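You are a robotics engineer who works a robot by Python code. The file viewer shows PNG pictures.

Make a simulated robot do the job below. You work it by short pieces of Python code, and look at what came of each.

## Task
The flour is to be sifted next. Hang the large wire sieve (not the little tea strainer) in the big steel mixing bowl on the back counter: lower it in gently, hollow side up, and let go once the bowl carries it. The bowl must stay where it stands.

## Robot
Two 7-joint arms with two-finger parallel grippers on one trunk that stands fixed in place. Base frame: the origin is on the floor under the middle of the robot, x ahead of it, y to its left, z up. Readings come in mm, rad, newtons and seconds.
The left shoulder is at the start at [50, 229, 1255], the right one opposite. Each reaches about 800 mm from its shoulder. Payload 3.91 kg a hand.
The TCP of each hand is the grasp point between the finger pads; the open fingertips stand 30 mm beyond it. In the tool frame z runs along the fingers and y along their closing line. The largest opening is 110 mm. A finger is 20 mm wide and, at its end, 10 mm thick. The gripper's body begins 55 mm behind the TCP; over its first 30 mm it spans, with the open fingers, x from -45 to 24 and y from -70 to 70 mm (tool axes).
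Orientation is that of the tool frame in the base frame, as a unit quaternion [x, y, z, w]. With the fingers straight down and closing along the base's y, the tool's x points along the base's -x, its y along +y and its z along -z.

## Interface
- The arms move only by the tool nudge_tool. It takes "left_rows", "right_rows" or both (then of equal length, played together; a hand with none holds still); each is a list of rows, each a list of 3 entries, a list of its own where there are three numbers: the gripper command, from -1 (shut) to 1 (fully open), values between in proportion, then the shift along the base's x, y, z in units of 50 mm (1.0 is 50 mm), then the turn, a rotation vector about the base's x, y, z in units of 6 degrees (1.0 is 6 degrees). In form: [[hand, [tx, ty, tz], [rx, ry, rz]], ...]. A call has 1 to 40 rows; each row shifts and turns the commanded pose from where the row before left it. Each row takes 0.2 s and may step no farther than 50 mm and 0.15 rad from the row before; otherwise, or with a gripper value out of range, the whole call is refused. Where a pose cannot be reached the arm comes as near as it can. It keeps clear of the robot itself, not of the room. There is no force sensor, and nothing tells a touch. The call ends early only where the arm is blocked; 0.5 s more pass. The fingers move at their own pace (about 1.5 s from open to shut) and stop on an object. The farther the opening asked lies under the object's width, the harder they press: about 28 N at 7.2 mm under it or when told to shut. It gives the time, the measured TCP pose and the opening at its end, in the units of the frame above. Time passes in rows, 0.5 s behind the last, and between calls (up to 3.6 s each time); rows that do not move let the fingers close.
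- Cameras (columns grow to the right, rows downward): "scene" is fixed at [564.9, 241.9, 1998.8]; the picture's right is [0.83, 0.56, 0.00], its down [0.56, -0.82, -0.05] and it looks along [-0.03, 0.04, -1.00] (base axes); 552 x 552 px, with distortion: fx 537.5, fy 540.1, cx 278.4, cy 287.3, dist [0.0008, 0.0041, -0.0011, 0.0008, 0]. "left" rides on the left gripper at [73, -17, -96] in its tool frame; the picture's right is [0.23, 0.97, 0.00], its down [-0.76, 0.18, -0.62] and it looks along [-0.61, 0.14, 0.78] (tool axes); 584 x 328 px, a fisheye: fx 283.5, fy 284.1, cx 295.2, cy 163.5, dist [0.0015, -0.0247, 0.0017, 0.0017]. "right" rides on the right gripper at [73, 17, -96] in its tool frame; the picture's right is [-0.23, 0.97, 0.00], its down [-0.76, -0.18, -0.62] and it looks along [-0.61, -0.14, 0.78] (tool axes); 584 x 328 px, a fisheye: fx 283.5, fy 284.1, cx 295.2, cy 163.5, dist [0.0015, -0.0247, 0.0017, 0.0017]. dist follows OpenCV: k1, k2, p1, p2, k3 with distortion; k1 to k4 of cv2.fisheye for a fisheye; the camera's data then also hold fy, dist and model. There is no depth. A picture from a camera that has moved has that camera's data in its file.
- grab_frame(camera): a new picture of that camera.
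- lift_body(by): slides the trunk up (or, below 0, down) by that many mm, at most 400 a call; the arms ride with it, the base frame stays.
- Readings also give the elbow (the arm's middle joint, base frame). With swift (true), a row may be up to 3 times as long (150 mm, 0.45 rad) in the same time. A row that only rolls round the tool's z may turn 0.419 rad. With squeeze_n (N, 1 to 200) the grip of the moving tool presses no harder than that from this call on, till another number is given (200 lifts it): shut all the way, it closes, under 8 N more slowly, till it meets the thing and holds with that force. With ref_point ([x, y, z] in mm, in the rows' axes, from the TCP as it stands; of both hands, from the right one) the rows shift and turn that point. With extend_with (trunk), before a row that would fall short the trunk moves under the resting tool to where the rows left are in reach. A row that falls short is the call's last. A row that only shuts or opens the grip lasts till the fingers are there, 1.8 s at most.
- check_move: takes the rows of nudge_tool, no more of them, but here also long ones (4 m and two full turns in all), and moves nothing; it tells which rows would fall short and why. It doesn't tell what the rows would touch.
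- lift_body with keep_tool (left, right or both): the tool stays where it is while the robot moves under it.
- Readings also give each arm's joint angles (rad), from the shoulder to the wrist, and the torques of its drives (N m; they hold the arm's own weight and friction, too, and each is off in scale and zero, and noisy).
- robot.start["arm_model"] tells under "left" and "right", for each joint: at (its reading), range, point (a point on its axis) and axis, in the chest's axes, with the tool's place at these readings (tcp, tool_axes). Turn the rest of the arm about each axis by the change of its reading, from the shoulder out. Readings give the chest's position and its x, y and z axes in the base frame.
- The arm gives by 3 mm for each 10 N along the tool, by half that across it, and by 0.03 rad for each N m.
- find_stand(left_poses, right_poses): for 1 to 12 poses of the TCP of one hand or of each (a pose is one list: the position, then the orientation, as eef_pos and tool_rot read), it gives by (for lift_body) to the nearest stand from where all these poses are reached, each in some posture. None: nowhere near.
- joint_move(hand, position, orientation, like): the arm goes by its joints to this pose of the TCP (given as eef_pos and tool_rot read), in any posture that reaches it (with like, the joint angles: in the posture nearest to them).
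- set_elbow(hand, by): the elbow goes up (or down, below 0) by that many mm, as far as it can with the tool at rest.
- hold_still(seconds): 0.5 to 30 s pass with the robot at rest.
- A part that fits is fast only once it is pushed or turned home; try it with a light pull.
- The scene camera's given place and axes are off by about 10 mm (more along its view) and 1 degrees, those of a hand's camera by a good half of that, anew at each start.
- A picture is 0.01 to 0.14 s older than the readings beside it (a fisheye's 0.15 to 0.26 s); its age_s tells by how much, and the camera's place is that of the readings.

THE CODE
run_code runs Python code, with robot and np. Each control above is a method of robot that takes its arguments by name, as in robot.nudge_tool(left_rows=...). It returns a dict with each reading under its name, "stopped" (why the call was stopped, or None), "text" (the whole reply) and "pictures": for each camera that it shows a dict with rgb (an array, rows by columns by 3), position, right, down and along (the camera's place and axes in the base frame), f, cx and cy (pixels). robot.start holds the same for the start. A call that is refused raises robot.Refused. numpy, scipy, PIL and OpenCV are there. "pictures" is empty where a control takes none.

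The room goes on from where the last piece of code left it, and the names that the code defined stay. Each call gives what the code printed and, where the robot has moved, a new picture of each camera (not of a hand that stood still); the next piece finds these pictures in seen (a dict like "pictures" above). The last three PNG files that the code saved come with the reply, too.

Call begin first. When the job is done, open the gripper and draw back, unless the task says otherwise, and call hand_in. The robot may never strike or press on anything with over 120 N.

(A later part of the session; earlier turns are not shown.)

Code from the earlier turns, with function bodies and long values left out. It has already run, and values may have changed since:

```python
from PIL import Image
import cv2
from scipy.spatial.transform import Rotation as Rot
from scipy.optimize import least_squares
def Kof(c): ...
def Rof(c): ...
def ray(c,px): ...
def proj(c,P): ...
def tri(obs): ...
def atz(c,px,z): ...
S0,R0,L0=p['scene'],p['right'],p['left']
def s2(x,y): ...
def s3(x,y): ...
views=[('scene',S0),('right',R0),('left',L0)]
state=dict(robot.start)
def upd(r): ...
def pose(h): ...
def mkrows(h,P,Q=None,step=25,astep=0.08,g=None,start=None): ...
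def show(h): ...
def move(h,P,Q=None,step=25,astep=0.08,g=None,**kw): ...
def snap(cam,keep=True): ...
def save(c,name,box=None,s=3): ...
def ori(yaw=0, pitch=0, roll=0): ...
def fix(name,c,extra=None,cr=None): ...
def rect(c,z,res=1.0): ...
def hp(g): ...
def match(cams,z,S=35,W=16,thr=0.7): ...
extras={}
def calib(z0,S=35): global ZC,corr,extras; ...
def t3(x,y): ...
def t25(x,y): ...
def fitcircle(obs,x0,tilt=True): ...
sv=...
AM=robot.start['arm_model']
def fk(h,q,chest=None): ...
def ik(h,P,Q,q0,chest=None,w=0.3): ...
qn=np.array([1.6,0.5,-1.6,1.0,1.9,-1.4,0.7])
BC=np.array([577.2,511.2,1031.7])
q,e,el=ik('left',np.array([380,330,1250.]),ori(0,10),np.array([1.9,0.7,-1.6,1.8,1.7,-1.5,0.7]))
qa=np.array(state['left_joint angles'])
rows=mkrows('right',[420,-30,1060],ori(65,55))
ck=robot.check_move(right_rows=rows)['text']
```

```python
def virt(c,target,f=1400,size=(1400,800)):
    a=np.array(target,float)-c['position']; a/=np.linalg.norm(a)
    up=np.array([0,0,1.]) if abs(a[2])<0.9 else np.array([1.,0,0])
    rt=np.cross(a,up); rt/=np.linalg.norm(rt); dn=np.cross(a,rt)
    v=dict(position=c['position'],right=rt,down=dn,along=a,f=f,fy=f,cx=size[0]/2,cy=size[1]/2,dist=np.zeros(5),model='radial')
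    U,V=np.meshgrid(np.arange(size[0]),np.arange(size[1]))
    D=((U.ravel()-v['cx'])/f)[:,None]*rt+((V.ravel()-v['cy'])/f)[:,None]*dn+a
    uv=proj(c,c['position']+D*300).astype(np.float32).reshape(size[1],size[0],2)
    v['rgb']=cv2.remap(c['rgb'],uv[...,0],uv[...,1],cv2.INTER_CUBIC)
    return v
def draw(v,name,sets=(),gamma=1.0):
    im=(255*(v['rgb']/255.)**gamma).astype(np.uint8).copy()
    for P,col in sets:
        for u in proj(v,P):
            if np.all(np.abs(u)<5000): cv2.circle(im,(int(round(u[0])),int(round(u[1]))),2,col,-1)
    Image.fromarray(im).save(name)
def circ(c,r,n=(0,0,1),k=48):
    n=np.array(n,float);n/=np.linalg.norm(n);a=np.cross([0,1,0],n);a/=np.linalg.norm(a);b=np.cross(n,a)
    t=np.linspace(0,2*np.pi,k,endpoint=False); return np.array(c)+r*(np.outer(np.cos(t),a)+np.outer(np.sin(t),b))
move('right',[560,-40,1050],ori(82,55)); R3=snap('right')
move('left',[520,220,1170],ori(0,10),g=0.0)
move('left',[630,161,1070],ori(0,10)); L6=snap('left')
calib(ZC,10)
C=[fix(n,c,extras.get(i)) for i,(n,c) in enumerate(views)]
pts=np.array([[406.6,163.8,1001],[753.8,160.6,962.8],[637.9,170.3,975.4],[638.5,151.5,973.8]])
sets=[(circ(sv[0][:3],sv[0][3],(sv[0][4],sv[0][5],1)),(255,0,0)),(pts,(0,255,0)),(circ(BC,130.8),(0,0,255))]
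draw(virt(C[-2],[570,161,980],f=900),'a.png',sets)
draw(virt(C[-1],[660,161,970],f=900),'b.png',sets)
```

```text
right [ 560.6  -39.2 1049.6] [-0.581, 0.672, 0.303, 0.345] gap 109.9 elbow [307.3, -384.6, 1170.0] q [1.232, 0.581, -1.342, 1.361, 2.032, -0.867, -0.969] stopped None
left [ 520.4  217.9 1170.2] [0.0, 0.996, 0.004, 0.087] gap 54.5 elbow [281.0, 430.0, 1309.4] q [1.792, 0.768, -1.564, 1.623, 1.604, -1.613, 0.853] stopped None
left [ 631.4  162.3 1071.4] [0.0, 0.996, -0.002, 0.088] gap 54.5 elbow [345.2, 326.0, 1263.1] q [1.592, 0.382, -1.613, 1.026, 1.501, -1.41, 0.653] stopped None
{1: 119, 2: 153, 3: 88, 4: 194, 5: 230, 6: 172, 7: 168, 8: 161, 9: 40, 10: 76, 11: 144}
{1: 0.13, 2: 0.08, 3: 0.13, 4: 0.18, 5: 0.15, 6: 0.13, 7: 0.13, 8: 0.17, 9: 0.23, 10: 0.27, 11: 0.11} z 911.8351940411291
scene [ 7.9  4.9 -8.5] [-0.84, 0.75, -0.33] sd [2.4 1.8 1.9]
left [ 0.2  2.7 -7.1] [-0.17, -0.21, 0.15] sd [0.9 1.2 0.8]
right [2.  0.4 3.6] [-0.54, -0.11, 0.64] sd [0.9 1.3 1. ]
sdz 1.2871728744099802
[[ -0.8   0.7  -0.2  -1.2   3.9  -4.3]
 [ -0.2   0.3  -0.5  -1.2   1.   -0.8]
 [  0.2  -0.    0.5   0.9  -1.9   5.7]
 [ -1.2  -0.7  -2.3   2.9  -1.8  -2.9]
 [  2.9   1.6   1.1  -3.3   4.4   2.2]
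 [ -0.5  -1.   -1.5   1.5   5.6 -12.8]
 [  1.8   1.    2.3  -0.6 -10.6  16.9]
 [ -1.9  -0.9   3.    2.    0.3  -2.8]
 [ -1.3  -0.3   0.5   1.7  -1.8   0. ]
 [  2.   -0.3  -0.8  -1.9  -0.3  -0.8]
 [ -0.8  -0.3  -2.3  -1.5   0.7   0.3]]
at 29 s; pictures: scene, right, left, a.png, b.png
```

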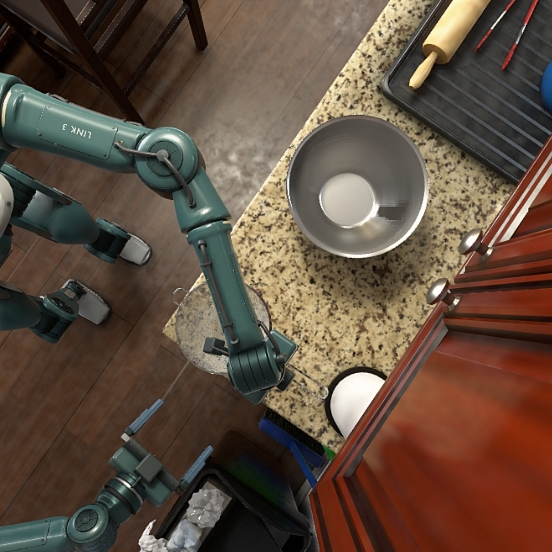

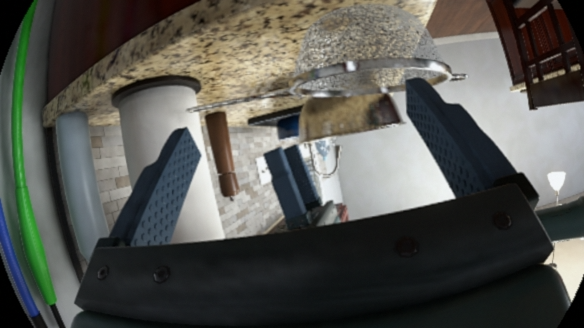

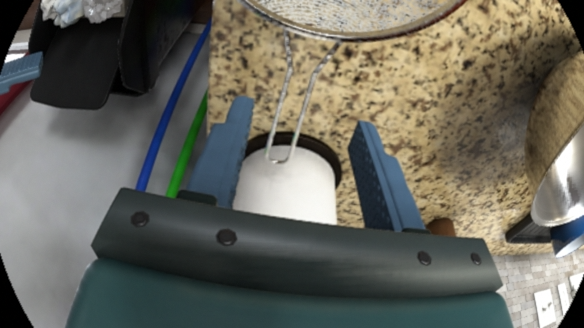

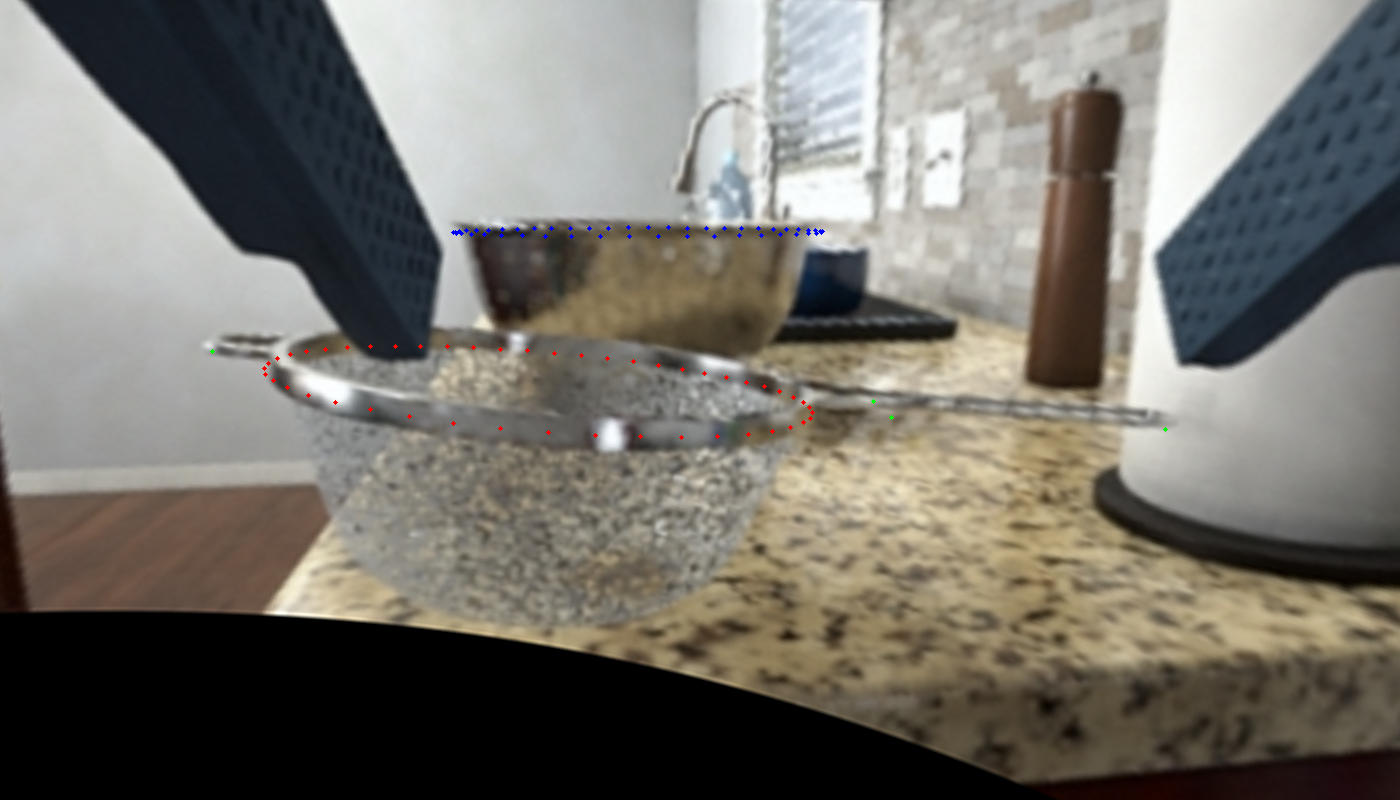

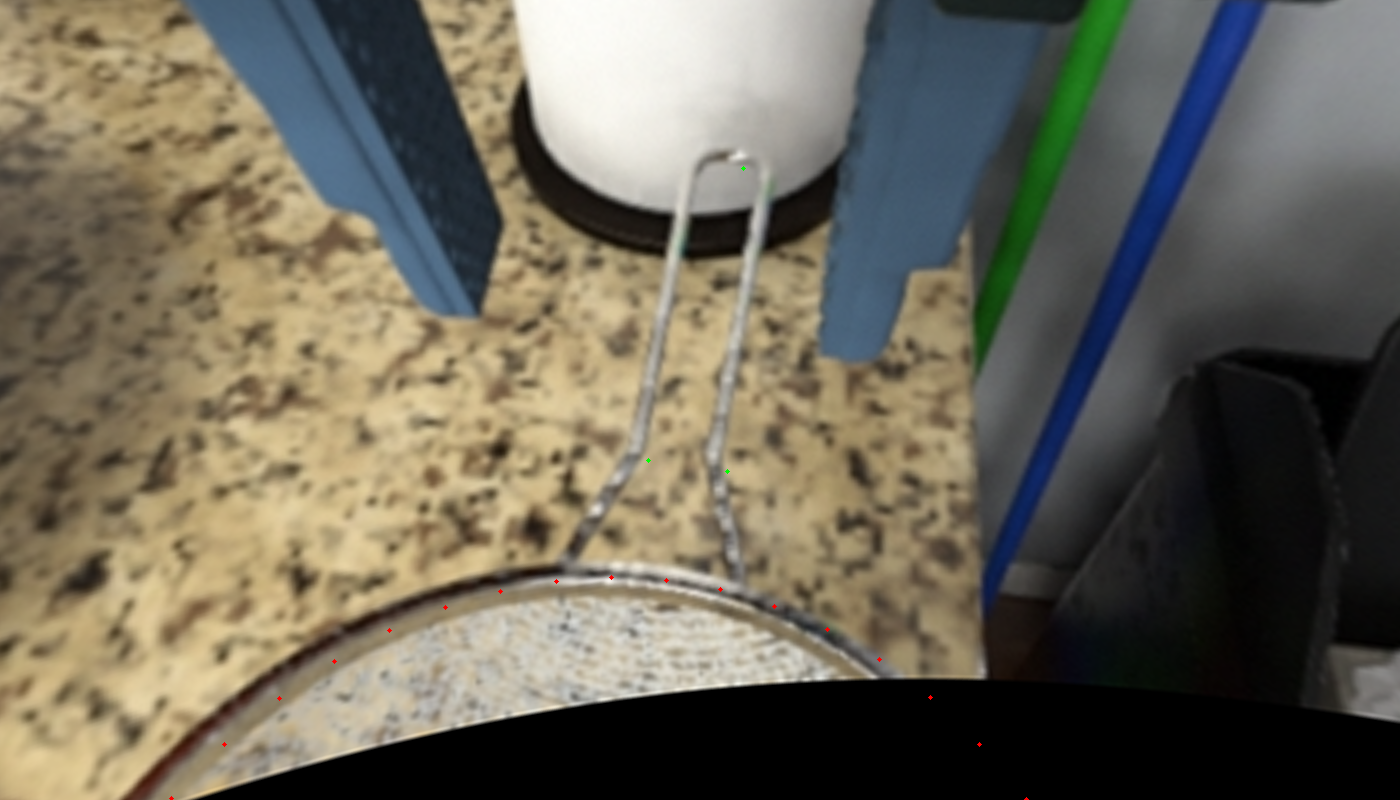

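```python
cS,cR0,cL0,cR1,cL1,cL2,cL3,cL4,cL5,cR2,cR3,cL6=C
vR=virt(cR3,[570,161,980],f=900); vL=virt(cL6,[660,161,970],f=900)
hook=tri([(cS,s2(148,245)),(cR0,s3(472,192)),(cL3,t3(368,128)),(vR,(210,345))]);print('hook',hook)
hend=tri([(cR0,s3(472,938)),(cL4,t3(820,533)),(cL5,t3(755,531)),(vL,(732,154)),(vR,(1160,416))]);print('hend',hend)
k1=tri([(cS,s2(775,648)),(cL4,t3(831,395)),(cL5,t3(803,340)),(cL3,t3(750,472)),(vL,(638,450))]);print('k1',k1)
k2=tri([(cS,s2(745,697)),(cL4,t3(789,392)),(cL5,t3(751,330)),(vL,(714,458))]);print('k2',k2)
def atplane(c,px,p0,n):
    d=ray(c,px); return c['position']+d*((p0-c['position'])@n)/(d@n)
a=hend[0]-hook[0]; a/=np.linalg.norm(a); nn=np.cross(a,[0,1,0]); print('slope',np.degrees(np.arcsin(a[2])),np.degrees(np.arctan2(a[1],a[0])),nn)
for px in [(638,450),(714,458),(660,335),(736,335),(690,180),(765,185),(570,560),(738,578)]: print(px,atplane(vL,px,hend[0],nn))
for px in [(880,402),(1000,406),(800,395)]: print(px,atplane(vR,px,np.array([0,163,0]),np.array([0,1,0])))
sv=fitcircle([(cS,[s2(*q) for q in [(440,170),(152,450),(420,749),(732,440),(640,245),(230,252),(230,675),(640,668)]]),
 (cL3,[t3(*q) for q in [(360,270),(600,470),(772,310),(400,170),(400,385)]]),
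 (cL4,[t3(*q) for q in [(537,130),(1058,130),(800,340),(620,285),(980,285),(575,10)]]),
 (vL,[(620,565),(400,598),(250,680),(800,612)]),
 (cR0,[s3(*q) for q in [(714,440),(430,697)]])],[495,165,1010,88,0,0])
print('sieve',sv[0][:4],np.round(sv[0][4:],3).tolist(),sv[1:])
bw=fitcircle([(cS,[t25(*q) for q in [(893,287),(715,465),(1072,465),(893,645),(768,338),(1020,340),(768,592),(1020,592)]]),
 (cL1,[t3(*q) for q in [(860,70),(1164,340),(860,612),(640,150),(1080,150),(640,530),(1080,530)]]),
 (cL2,[t3(*q) for q in [(1250,203),(912,500),(1477,390),(1130,690),(1000,320)]]),
 (cL4,[t3(*q) for q in [(1343,520),(1470,595),(1640,180),(1440,305)]])],[560,500,1040,125,0,0],False)
print('bowl',bw)
print(atplane(vR,(640,221),np.array([0,511,0]),np.array([0,1,0])))
```

```text
hook (array([ 407.2,  165.9, 1003.6]), [0.9, 0.9, 1.4, 1.7])
hend (array([755. , 164.5, 967.3]), [2.6, 0.9, 1.4, 0.4, 0.8])
k1 (array([639.6, 173.4, 978.2]), [0.3, 1.3, 0.6, 0.6, 1.1])
k2 (array([640.1, 154.8, 977.1]), [0.3, 0.8, 0.8, 0.3])
slope -5.958511648105129 -0.22221391193851717 [ 0.1 -0.   1. ]
(638, 450) [638.  172.4 979.5]
(714, 458) [638.4 154.7 979.4]
(660, 335) [674.7 173.5 975.6]
(736, 335) [677.8 154.1 975.3]
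(690, 180) [739.4 175.4 968.9]
(765, 185) [740.6 152.6 968.8]
(570, 560) [607.7 181.4 982.6]
(738, 578) [608.8 145.7 982.5]
(880, 402) [638.1 163.  976.7]
(1000, 406) [685.8 163.  973.7]
(800, 395) [607.4 163.  980.3]
sieve [519.6 163.7 993.1  90.8] [0.131, 0.032] (np.float64(2.7593184949396914), np.float64(1.135842117069343))
bowl (array([ 576.8,  515.3, 1035.4,  131.2,    0. ,    0. ]), np.float64(2.598103038878321), np.float64(1.2382881835519473))
[ 577.2  511.  1038.8]
at 29 s; pictures: none, as the robot has not moved
```

```python
BC=bw[0][:3].copy()
v=virt(cR3,BC+[0,0,-40],f=2600)
draw(v,'a.png',[(circ(BC,131.2),(0,0,255))])
v2=virt(cS,BC,f=4200,size=(1300,1300))
draw(v2,'b.png',[(circ(BC,131.2),(0,0,255)),(circ(BC,124),(255,0,0))])
v3=virt(cL1,BC,f=1100,size=(1400,1100))
draw(v3,'c.png',[(circ(BC,131.2),(0,0,255)),(circ(BC,124),(255,0,0))])
```

```text
at 29 s; pictures: a.png, b.png, c.png
```

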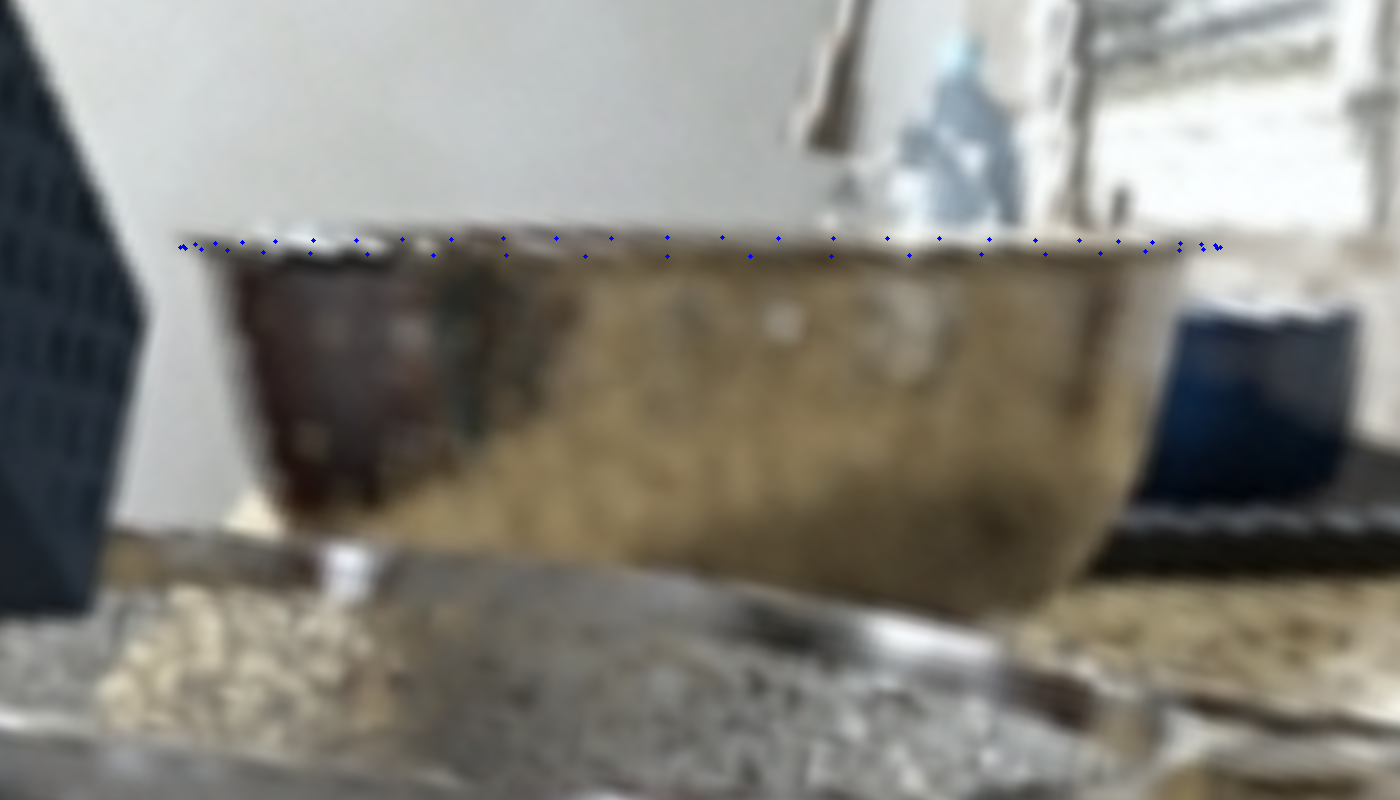

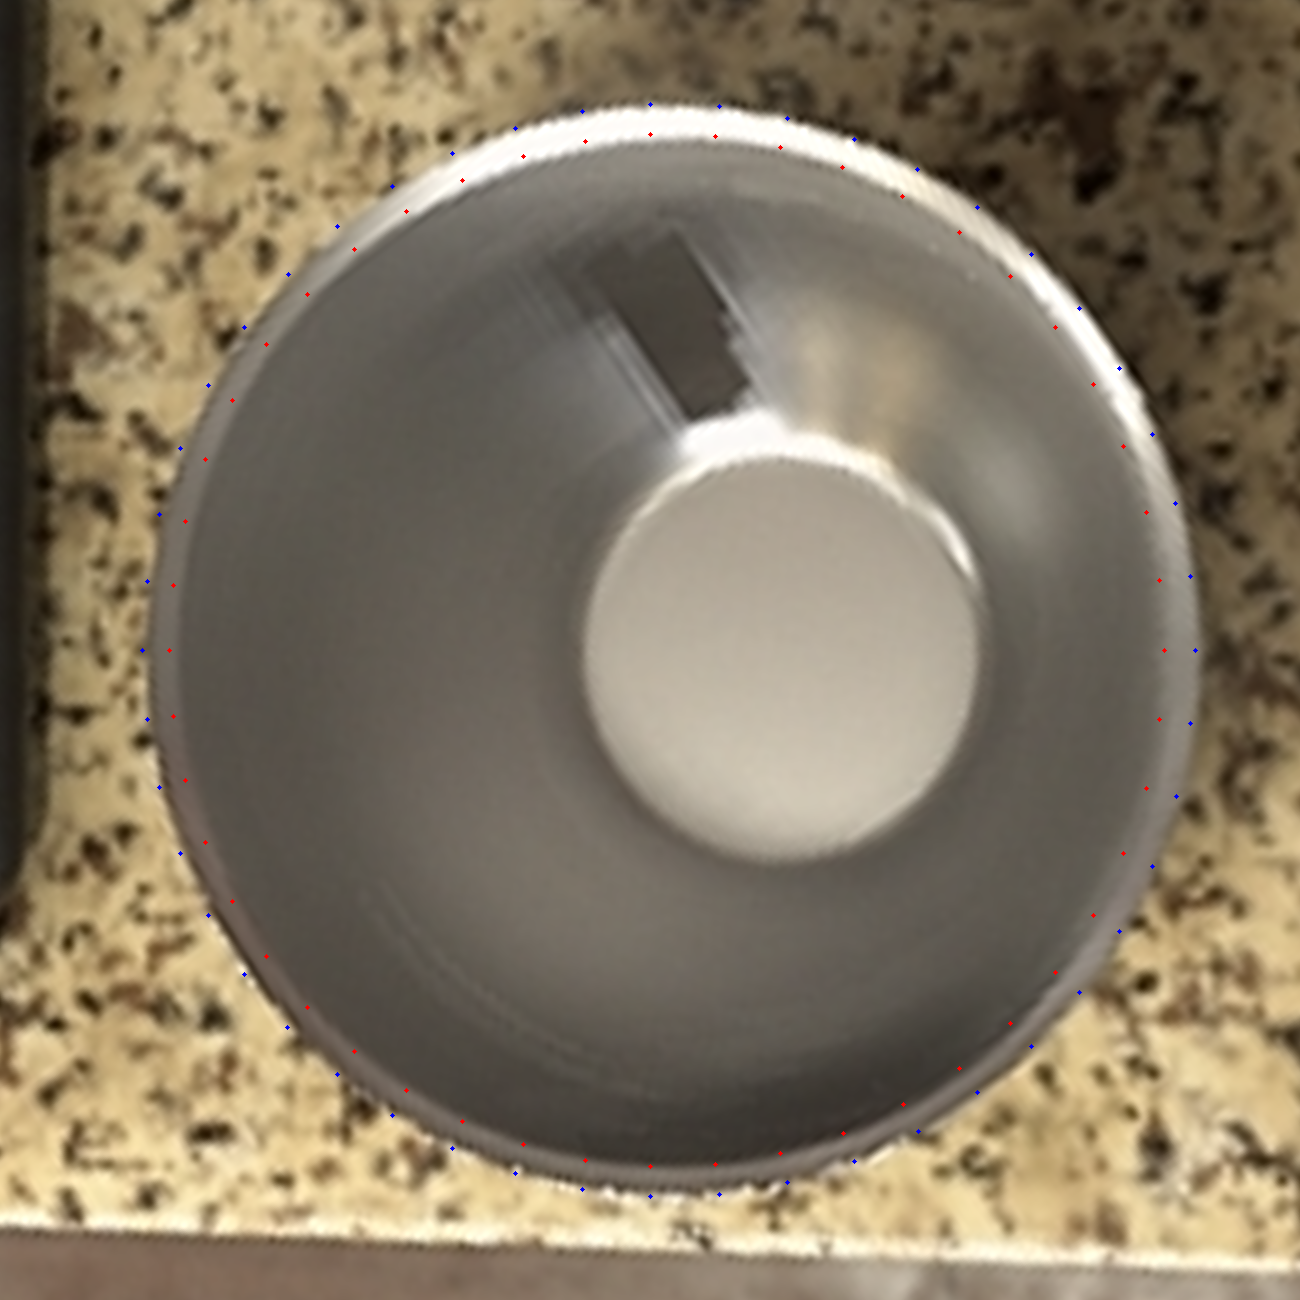

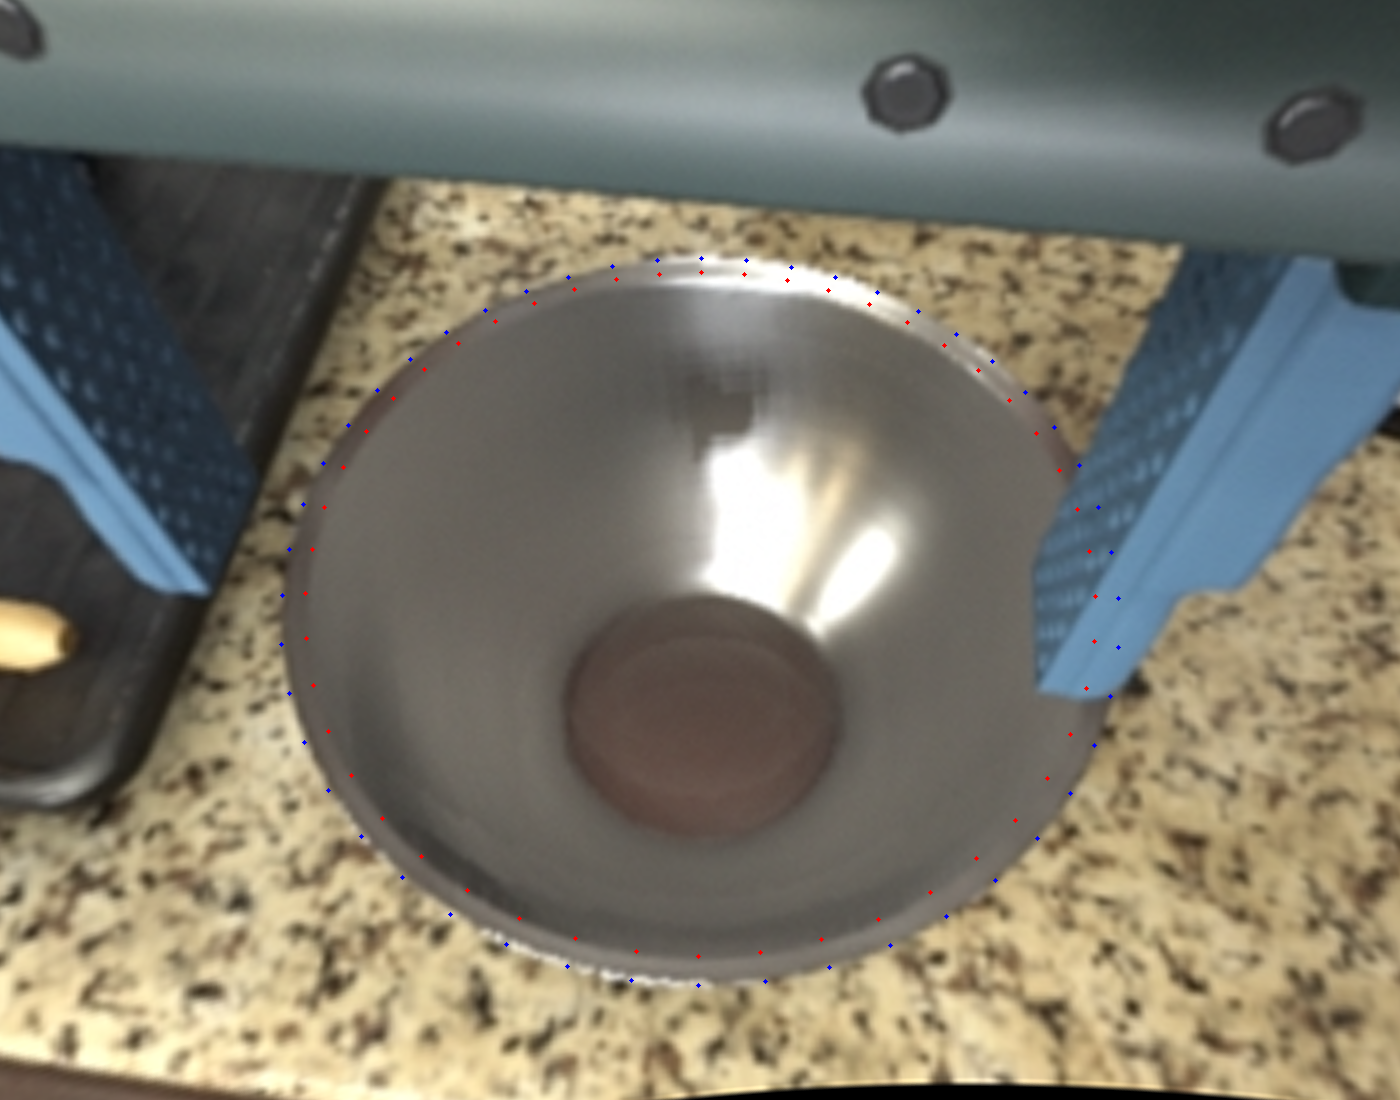

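```python
QG=ori(0,6)
print(robot.check_move(left_rows=mkrows('left',[645,163.7,995],QG))['text'])
move('left',[642,163.7,1025],QG,step=12,g=-0.15)
def fingers(h):
    P,Q=pose(h); g=state[h+'_finger_gap']/2; o=[]
    for sy in(-1,1):
        for sx in(-10,10):
            for z in (30,18,0,-20): o.append(P+Q.apply([sx,sy*g,z]))
    return np.array(o)
exR=extras[10]
def look(tR,tL,sets,fR=1600,fL=1000):
    global cr_,cl_,vr,vl
    cr_=fix('right',snap('right',False),exR); cl_=fix('left',snap('left',False))
    vr=virt(cr_,tR,f=fR); vl=virt(cl_,tL,f=fL)
    draw(vr,'a.png',sets,0.8); draw(vl,'b.png',sets,0.8)
hp_=np.array([[638,172.4,978.5],[638.4,154.7,978.5],[674.7,173.5,975.],[677.8,154.1,975]])
look([645,163,985],[655,163,985],[(fingers('left'),(255,0,0)),(hp_,(0,255,0))])
```

```text
every row is in reach
left [ 640.7  164.1 1023.1] [-0.001, 0.999, 0.001, 0.053] gap 46.5 elbow [352.6, 297.2, 1238.6] q [1.508, 0.286, -1.607, 0.817, 1.508, -1.4, 0.539] stopped None
at 30 s; pictures: scene, left, a.png, b.png
```

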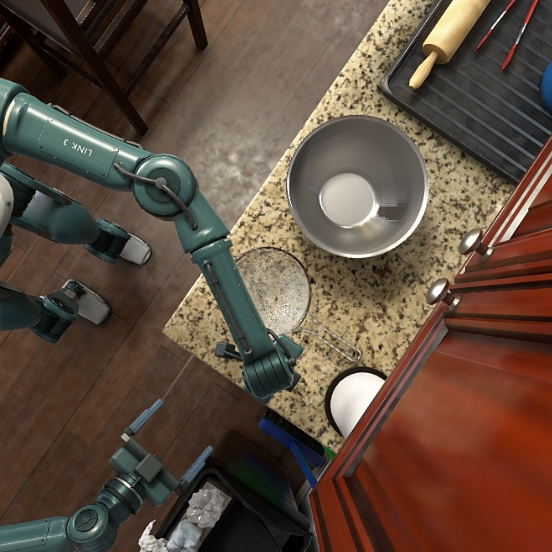

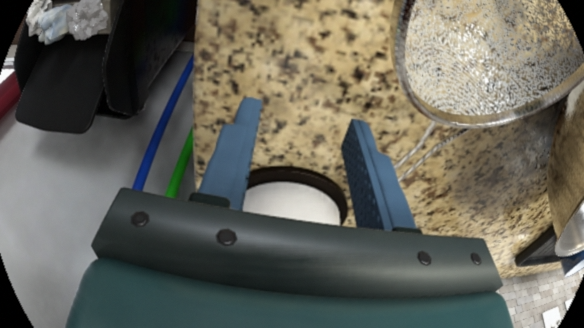

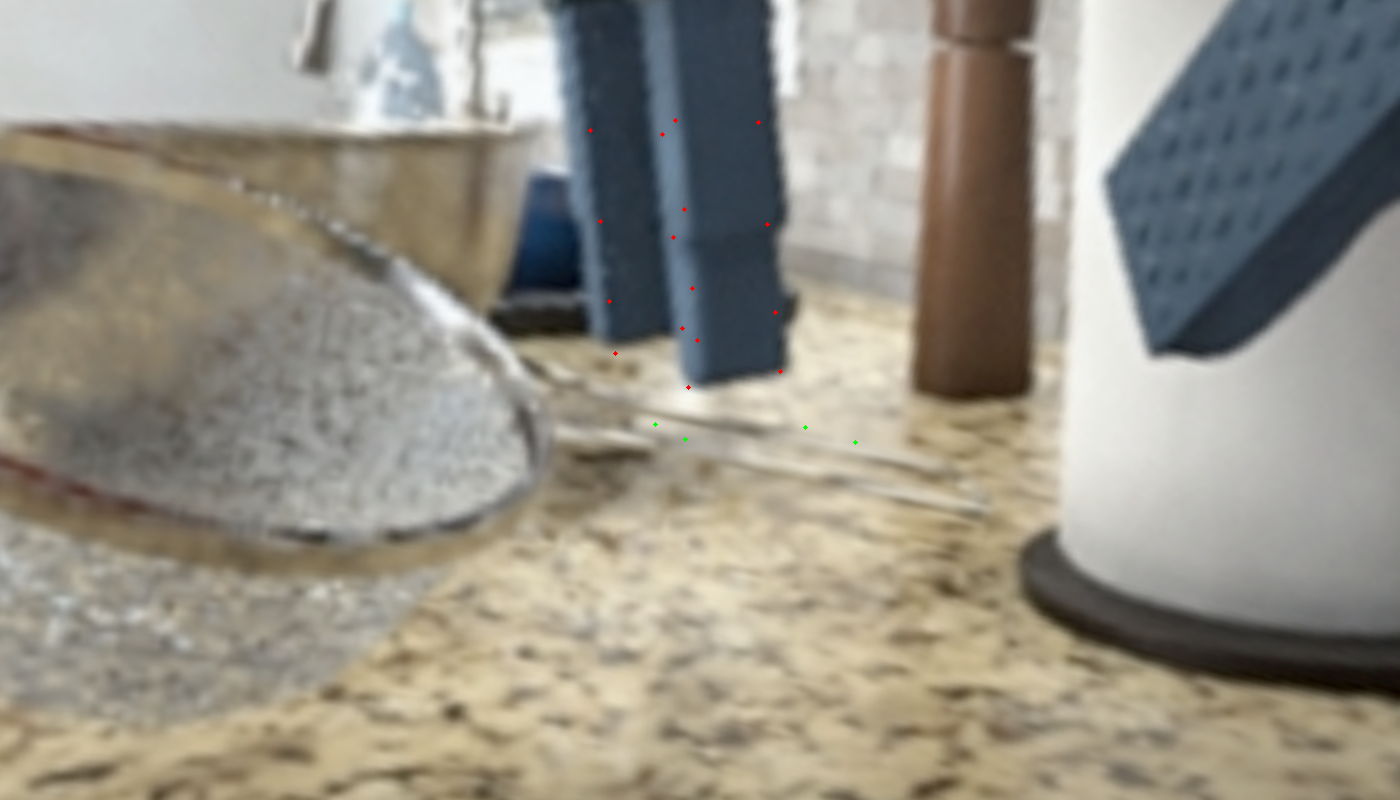

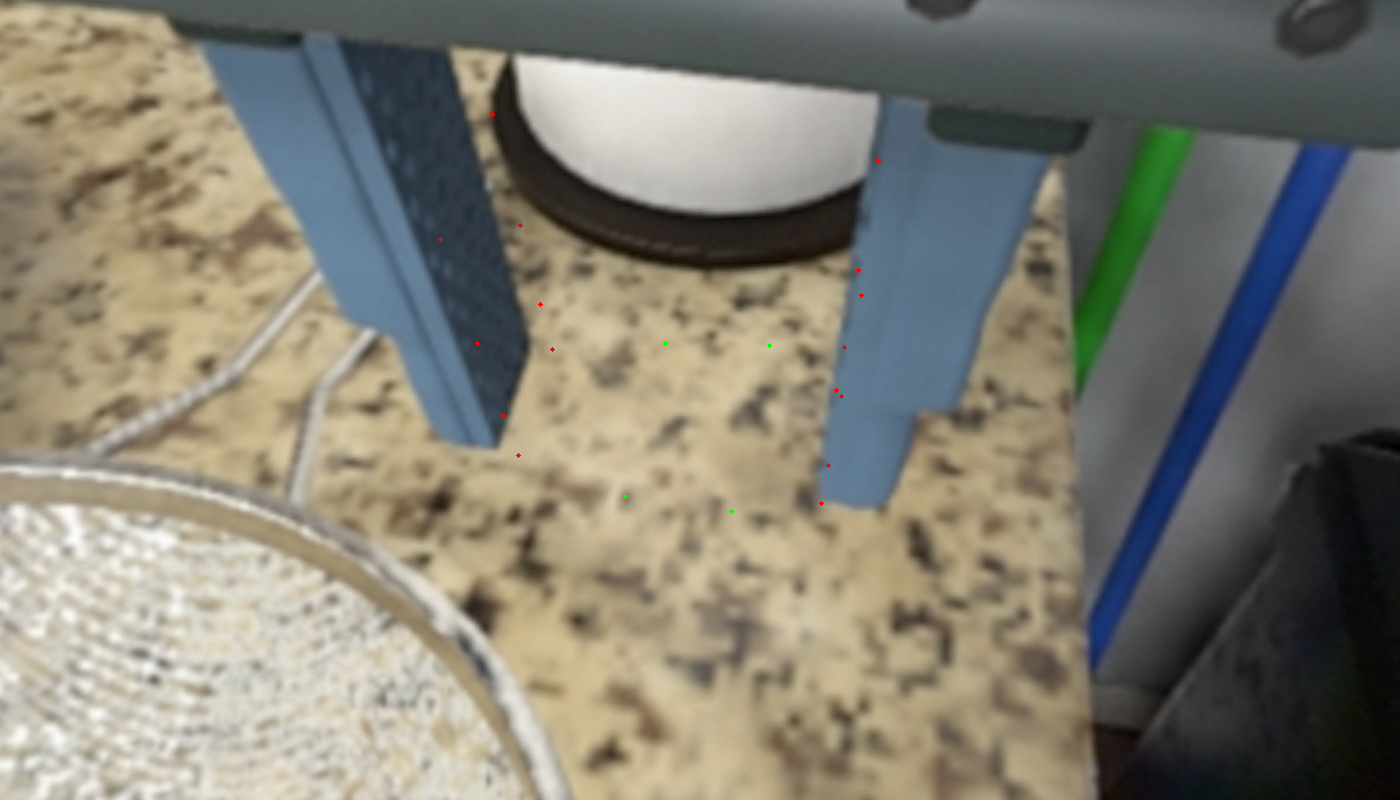

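```python
print(state['text'])
Sa=seen['scene']
move('left',[630,164,1100],ori(0,10),step=15)
upd(robot.hold_still(seconds=3))
Sb=snap('scene',False)
upd(robot.hold_still(seconds=0.7))
Sc=snap('scene',False)
ims=[S0['rgb'],Sa['rgb'],Sb['rgb'],Sc['rgb']]
ims=[i[100:420,150:450] for i in ims]
Image.fromarray(np.vstack([np.hstack(ims[:2]),np.hstack(ims[2:])])).resize((1500,1600),Image.BICUBIC).save('c.png')
look([600,250,980],[620,230,985],[],fR=1100,fL=700)
```

```text
taken
left [ 628.6  163.6 1101.2] [0.001, 0.996, 0.0, 0.087] gap 46.5 elbow [345.1, 326.2, 1277.5] q [1.653, 0.384, -1.611, 1.026, 1.534, -1.463, 0.644] stopped None
at 39 s; pictures: scene, left, c.png, a.png, b.png
```

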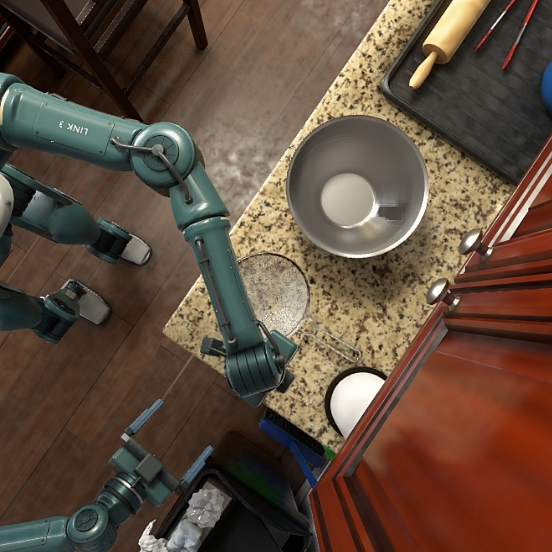

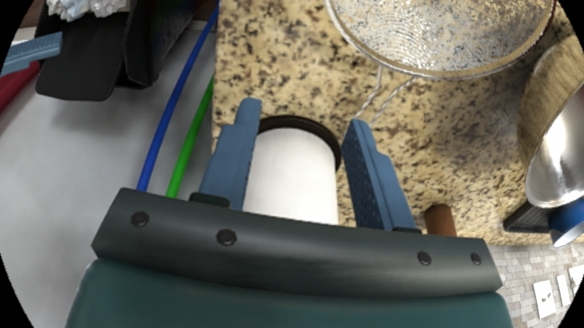

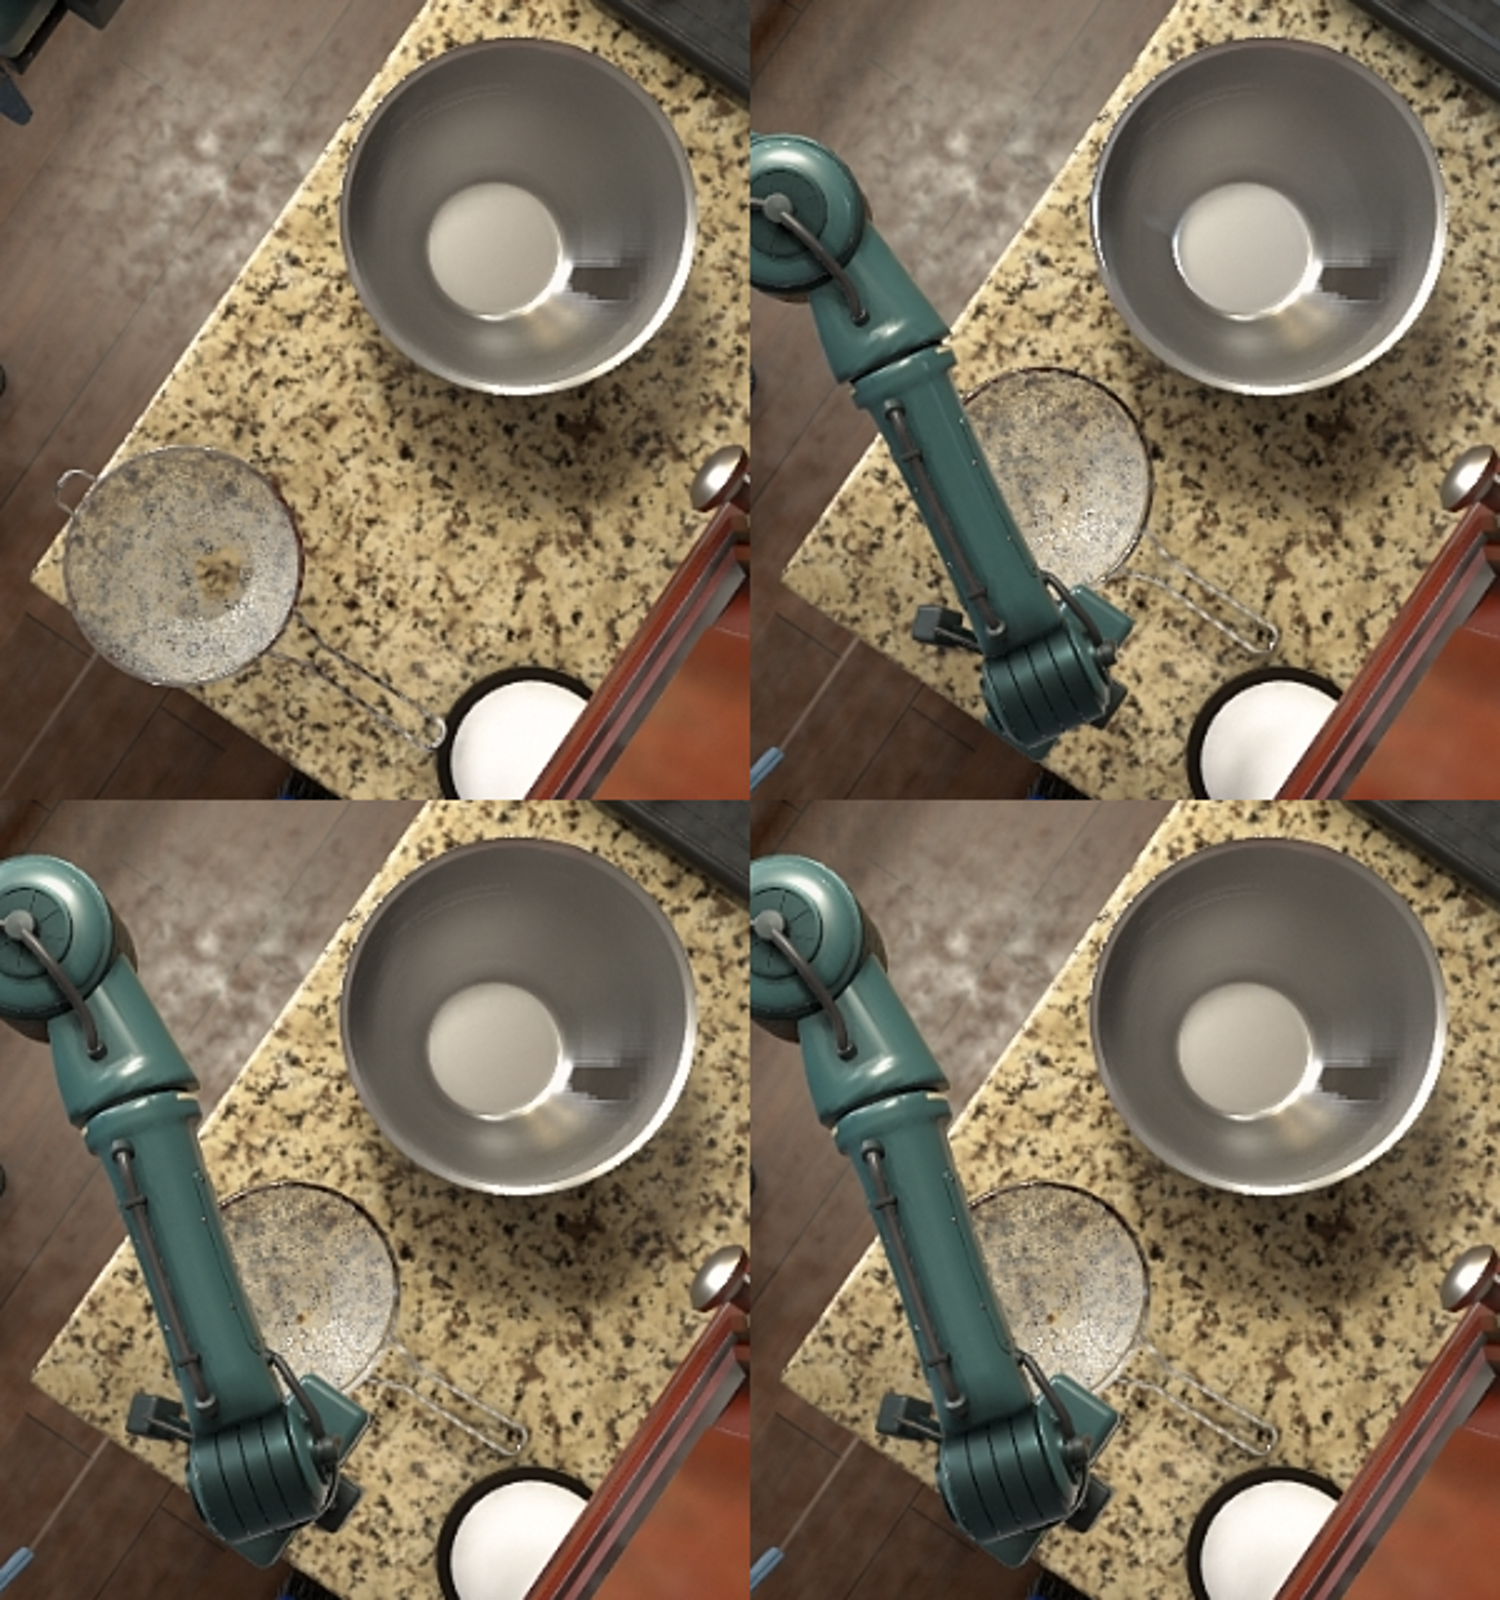

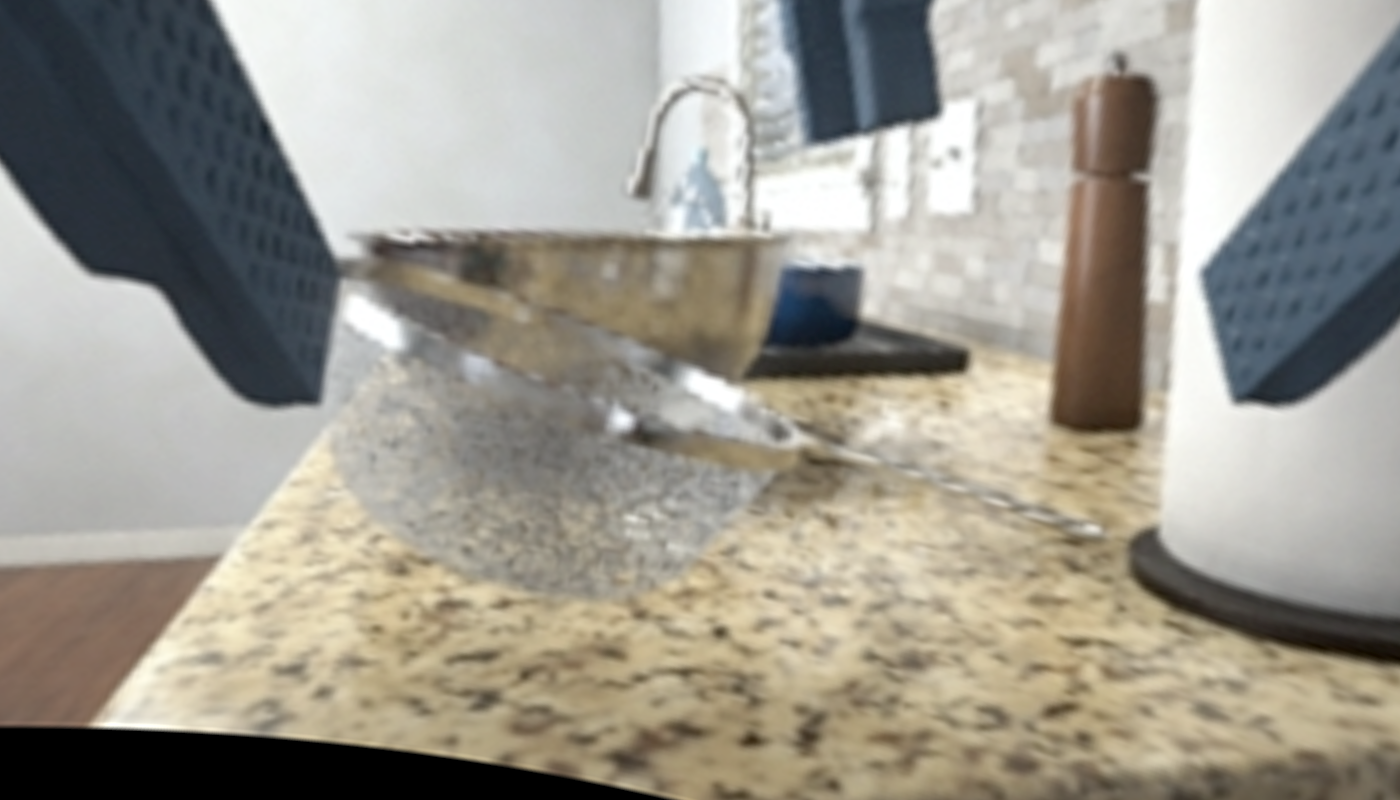

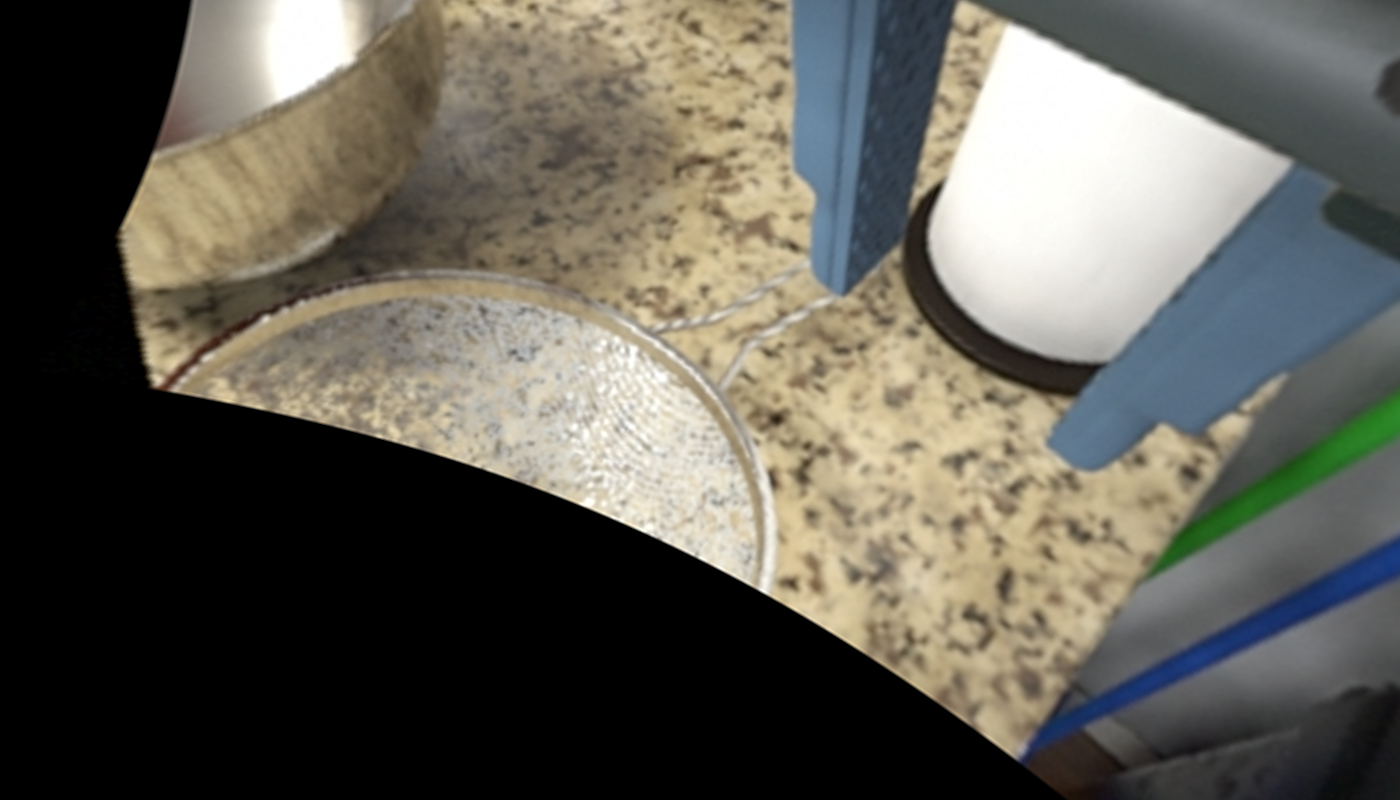

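```python
i0=len(views)
move('left',[450,300,1200],ori(-10,10)); L7=snap('left'); S1=snap('scene',False)
move('right',[600,-30,1050],ori(90,55)); R4=snap('right')
move('left',[590,265,1110],ori(-5,10)); L8=snap('left')
calib(ZC,10)
C=[fix(n,c,extras.get(i)) for i,(n,c) in enumerate(views)]
cS1=fix('scene',S1)
va=virt(C[i0],[600,262,970],f=1200); vb=virt(C[i0+1],[600,262,970],f=1200); vc=virt(C[i0+2],[670,262,950],f=1100)
vs=virt(cS1,[600,262,970],f=3000,size=(1000,1200))
draw(va,'a.png',[],0.9);draw(vb,'b.png',[],0.9);draw(vc,'c.png',[],0.9)
```

```text
left [ 451.9  298.3 1200.1] [0.086, 0.992, -0.009, 0.087] gap 46.5 elbow [203.1, 497.1, 1302.1] q [1.864, 1.096, -1.508, 1.852, 1.695, -1.698, 0.597] stopped None
right [ 598.9  -29.9 1050.9] [0.628, -0.625, -0.327, -0.327] gap 109.9 elbow [334.9, -328.7, 1171.8] q [1.267, 0.379, -1.285, 0.962, 2.142, -1.119, -1.26] stopped None
left [ 589.2  267.4 1108.8] [0.046, 0.995, -0.005, 0.088] gap 46.5 elbow [296.7, 418.3, 1283.8] q [1.682, 0.719, -1.614, 1.299, 1.562, -1.466, 0.489] stopped None
{1: 121, 2: 147, 3: 87, 4: 195, 5: 234, 6: 174, 7: 169, 8: 171, 9: 70, 10: 84, 11: 145, 12: 149, 13: 117, 14: 125}
{1: 0.15, 2: 0.07, 3: 0.12, 4: 0.18, 5: 0.19, 6: 0.11, 7: 0.14, 8: 0.17, 9: 0.33, 10: 0.24, 11: 0.08, 12: 0.14, 13: 0.23, 14: 0.15} z 911.7201367249804
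scene [  7.8   4.3 -10.7] [-0.9, 0.76, -0.36] sd [2.2 1.6 1.7]
left [-0.6  2.7 -7.8] [-0.23, -0.17, 0.14] sd [0.8 1.1 0.7]
right [1.  0.8 2.7] [-0.54, -0.16, 0.57] sd [0.8 1.2 0.9]
sdz 1.2135140311992836
[[ -0.7   0.9  -0.1  -1.6   5.   -3.7]
 [ -0.1   0.3  -0.7  -0.8   1.2  -1. ]
 [  0.1  -0.1   0.3   1.1  -1.    6.1]
 [ -0.8  -0.5  -2.3   3.4  -1.7  -3. ]
 [  3.3   1.7   1.3  -3.    4.    2.3]
 [ -0.1  -0.9  -1.2   1.1   5.8 -12.7]
 [  1.8   1.4   2.6   0.  -10.5  16.8]
 [ -2.   -0.6   3.4   2.5   0.5  -2.6]
 [ -0.8   0.4   0.3   4.7   0.1  -1. ]
 [  2.7  -0.3  -1.2  -1.8   0.2   0.4]
 [ -0.7   0.1  -1.8  -1.3   0.2  -0.1]
 [ -1.5   0.2   0.9  -3.2  -0.3  -0.8]
 [ -1.2  -0.8   0.8  -3.1  -4.5  -1. ]
 [  0.1  -1.6  -2.3   1.    0.7   1.1]]
at 44 s; pictures: scene, right, left, a.png, b.png, c.png
```

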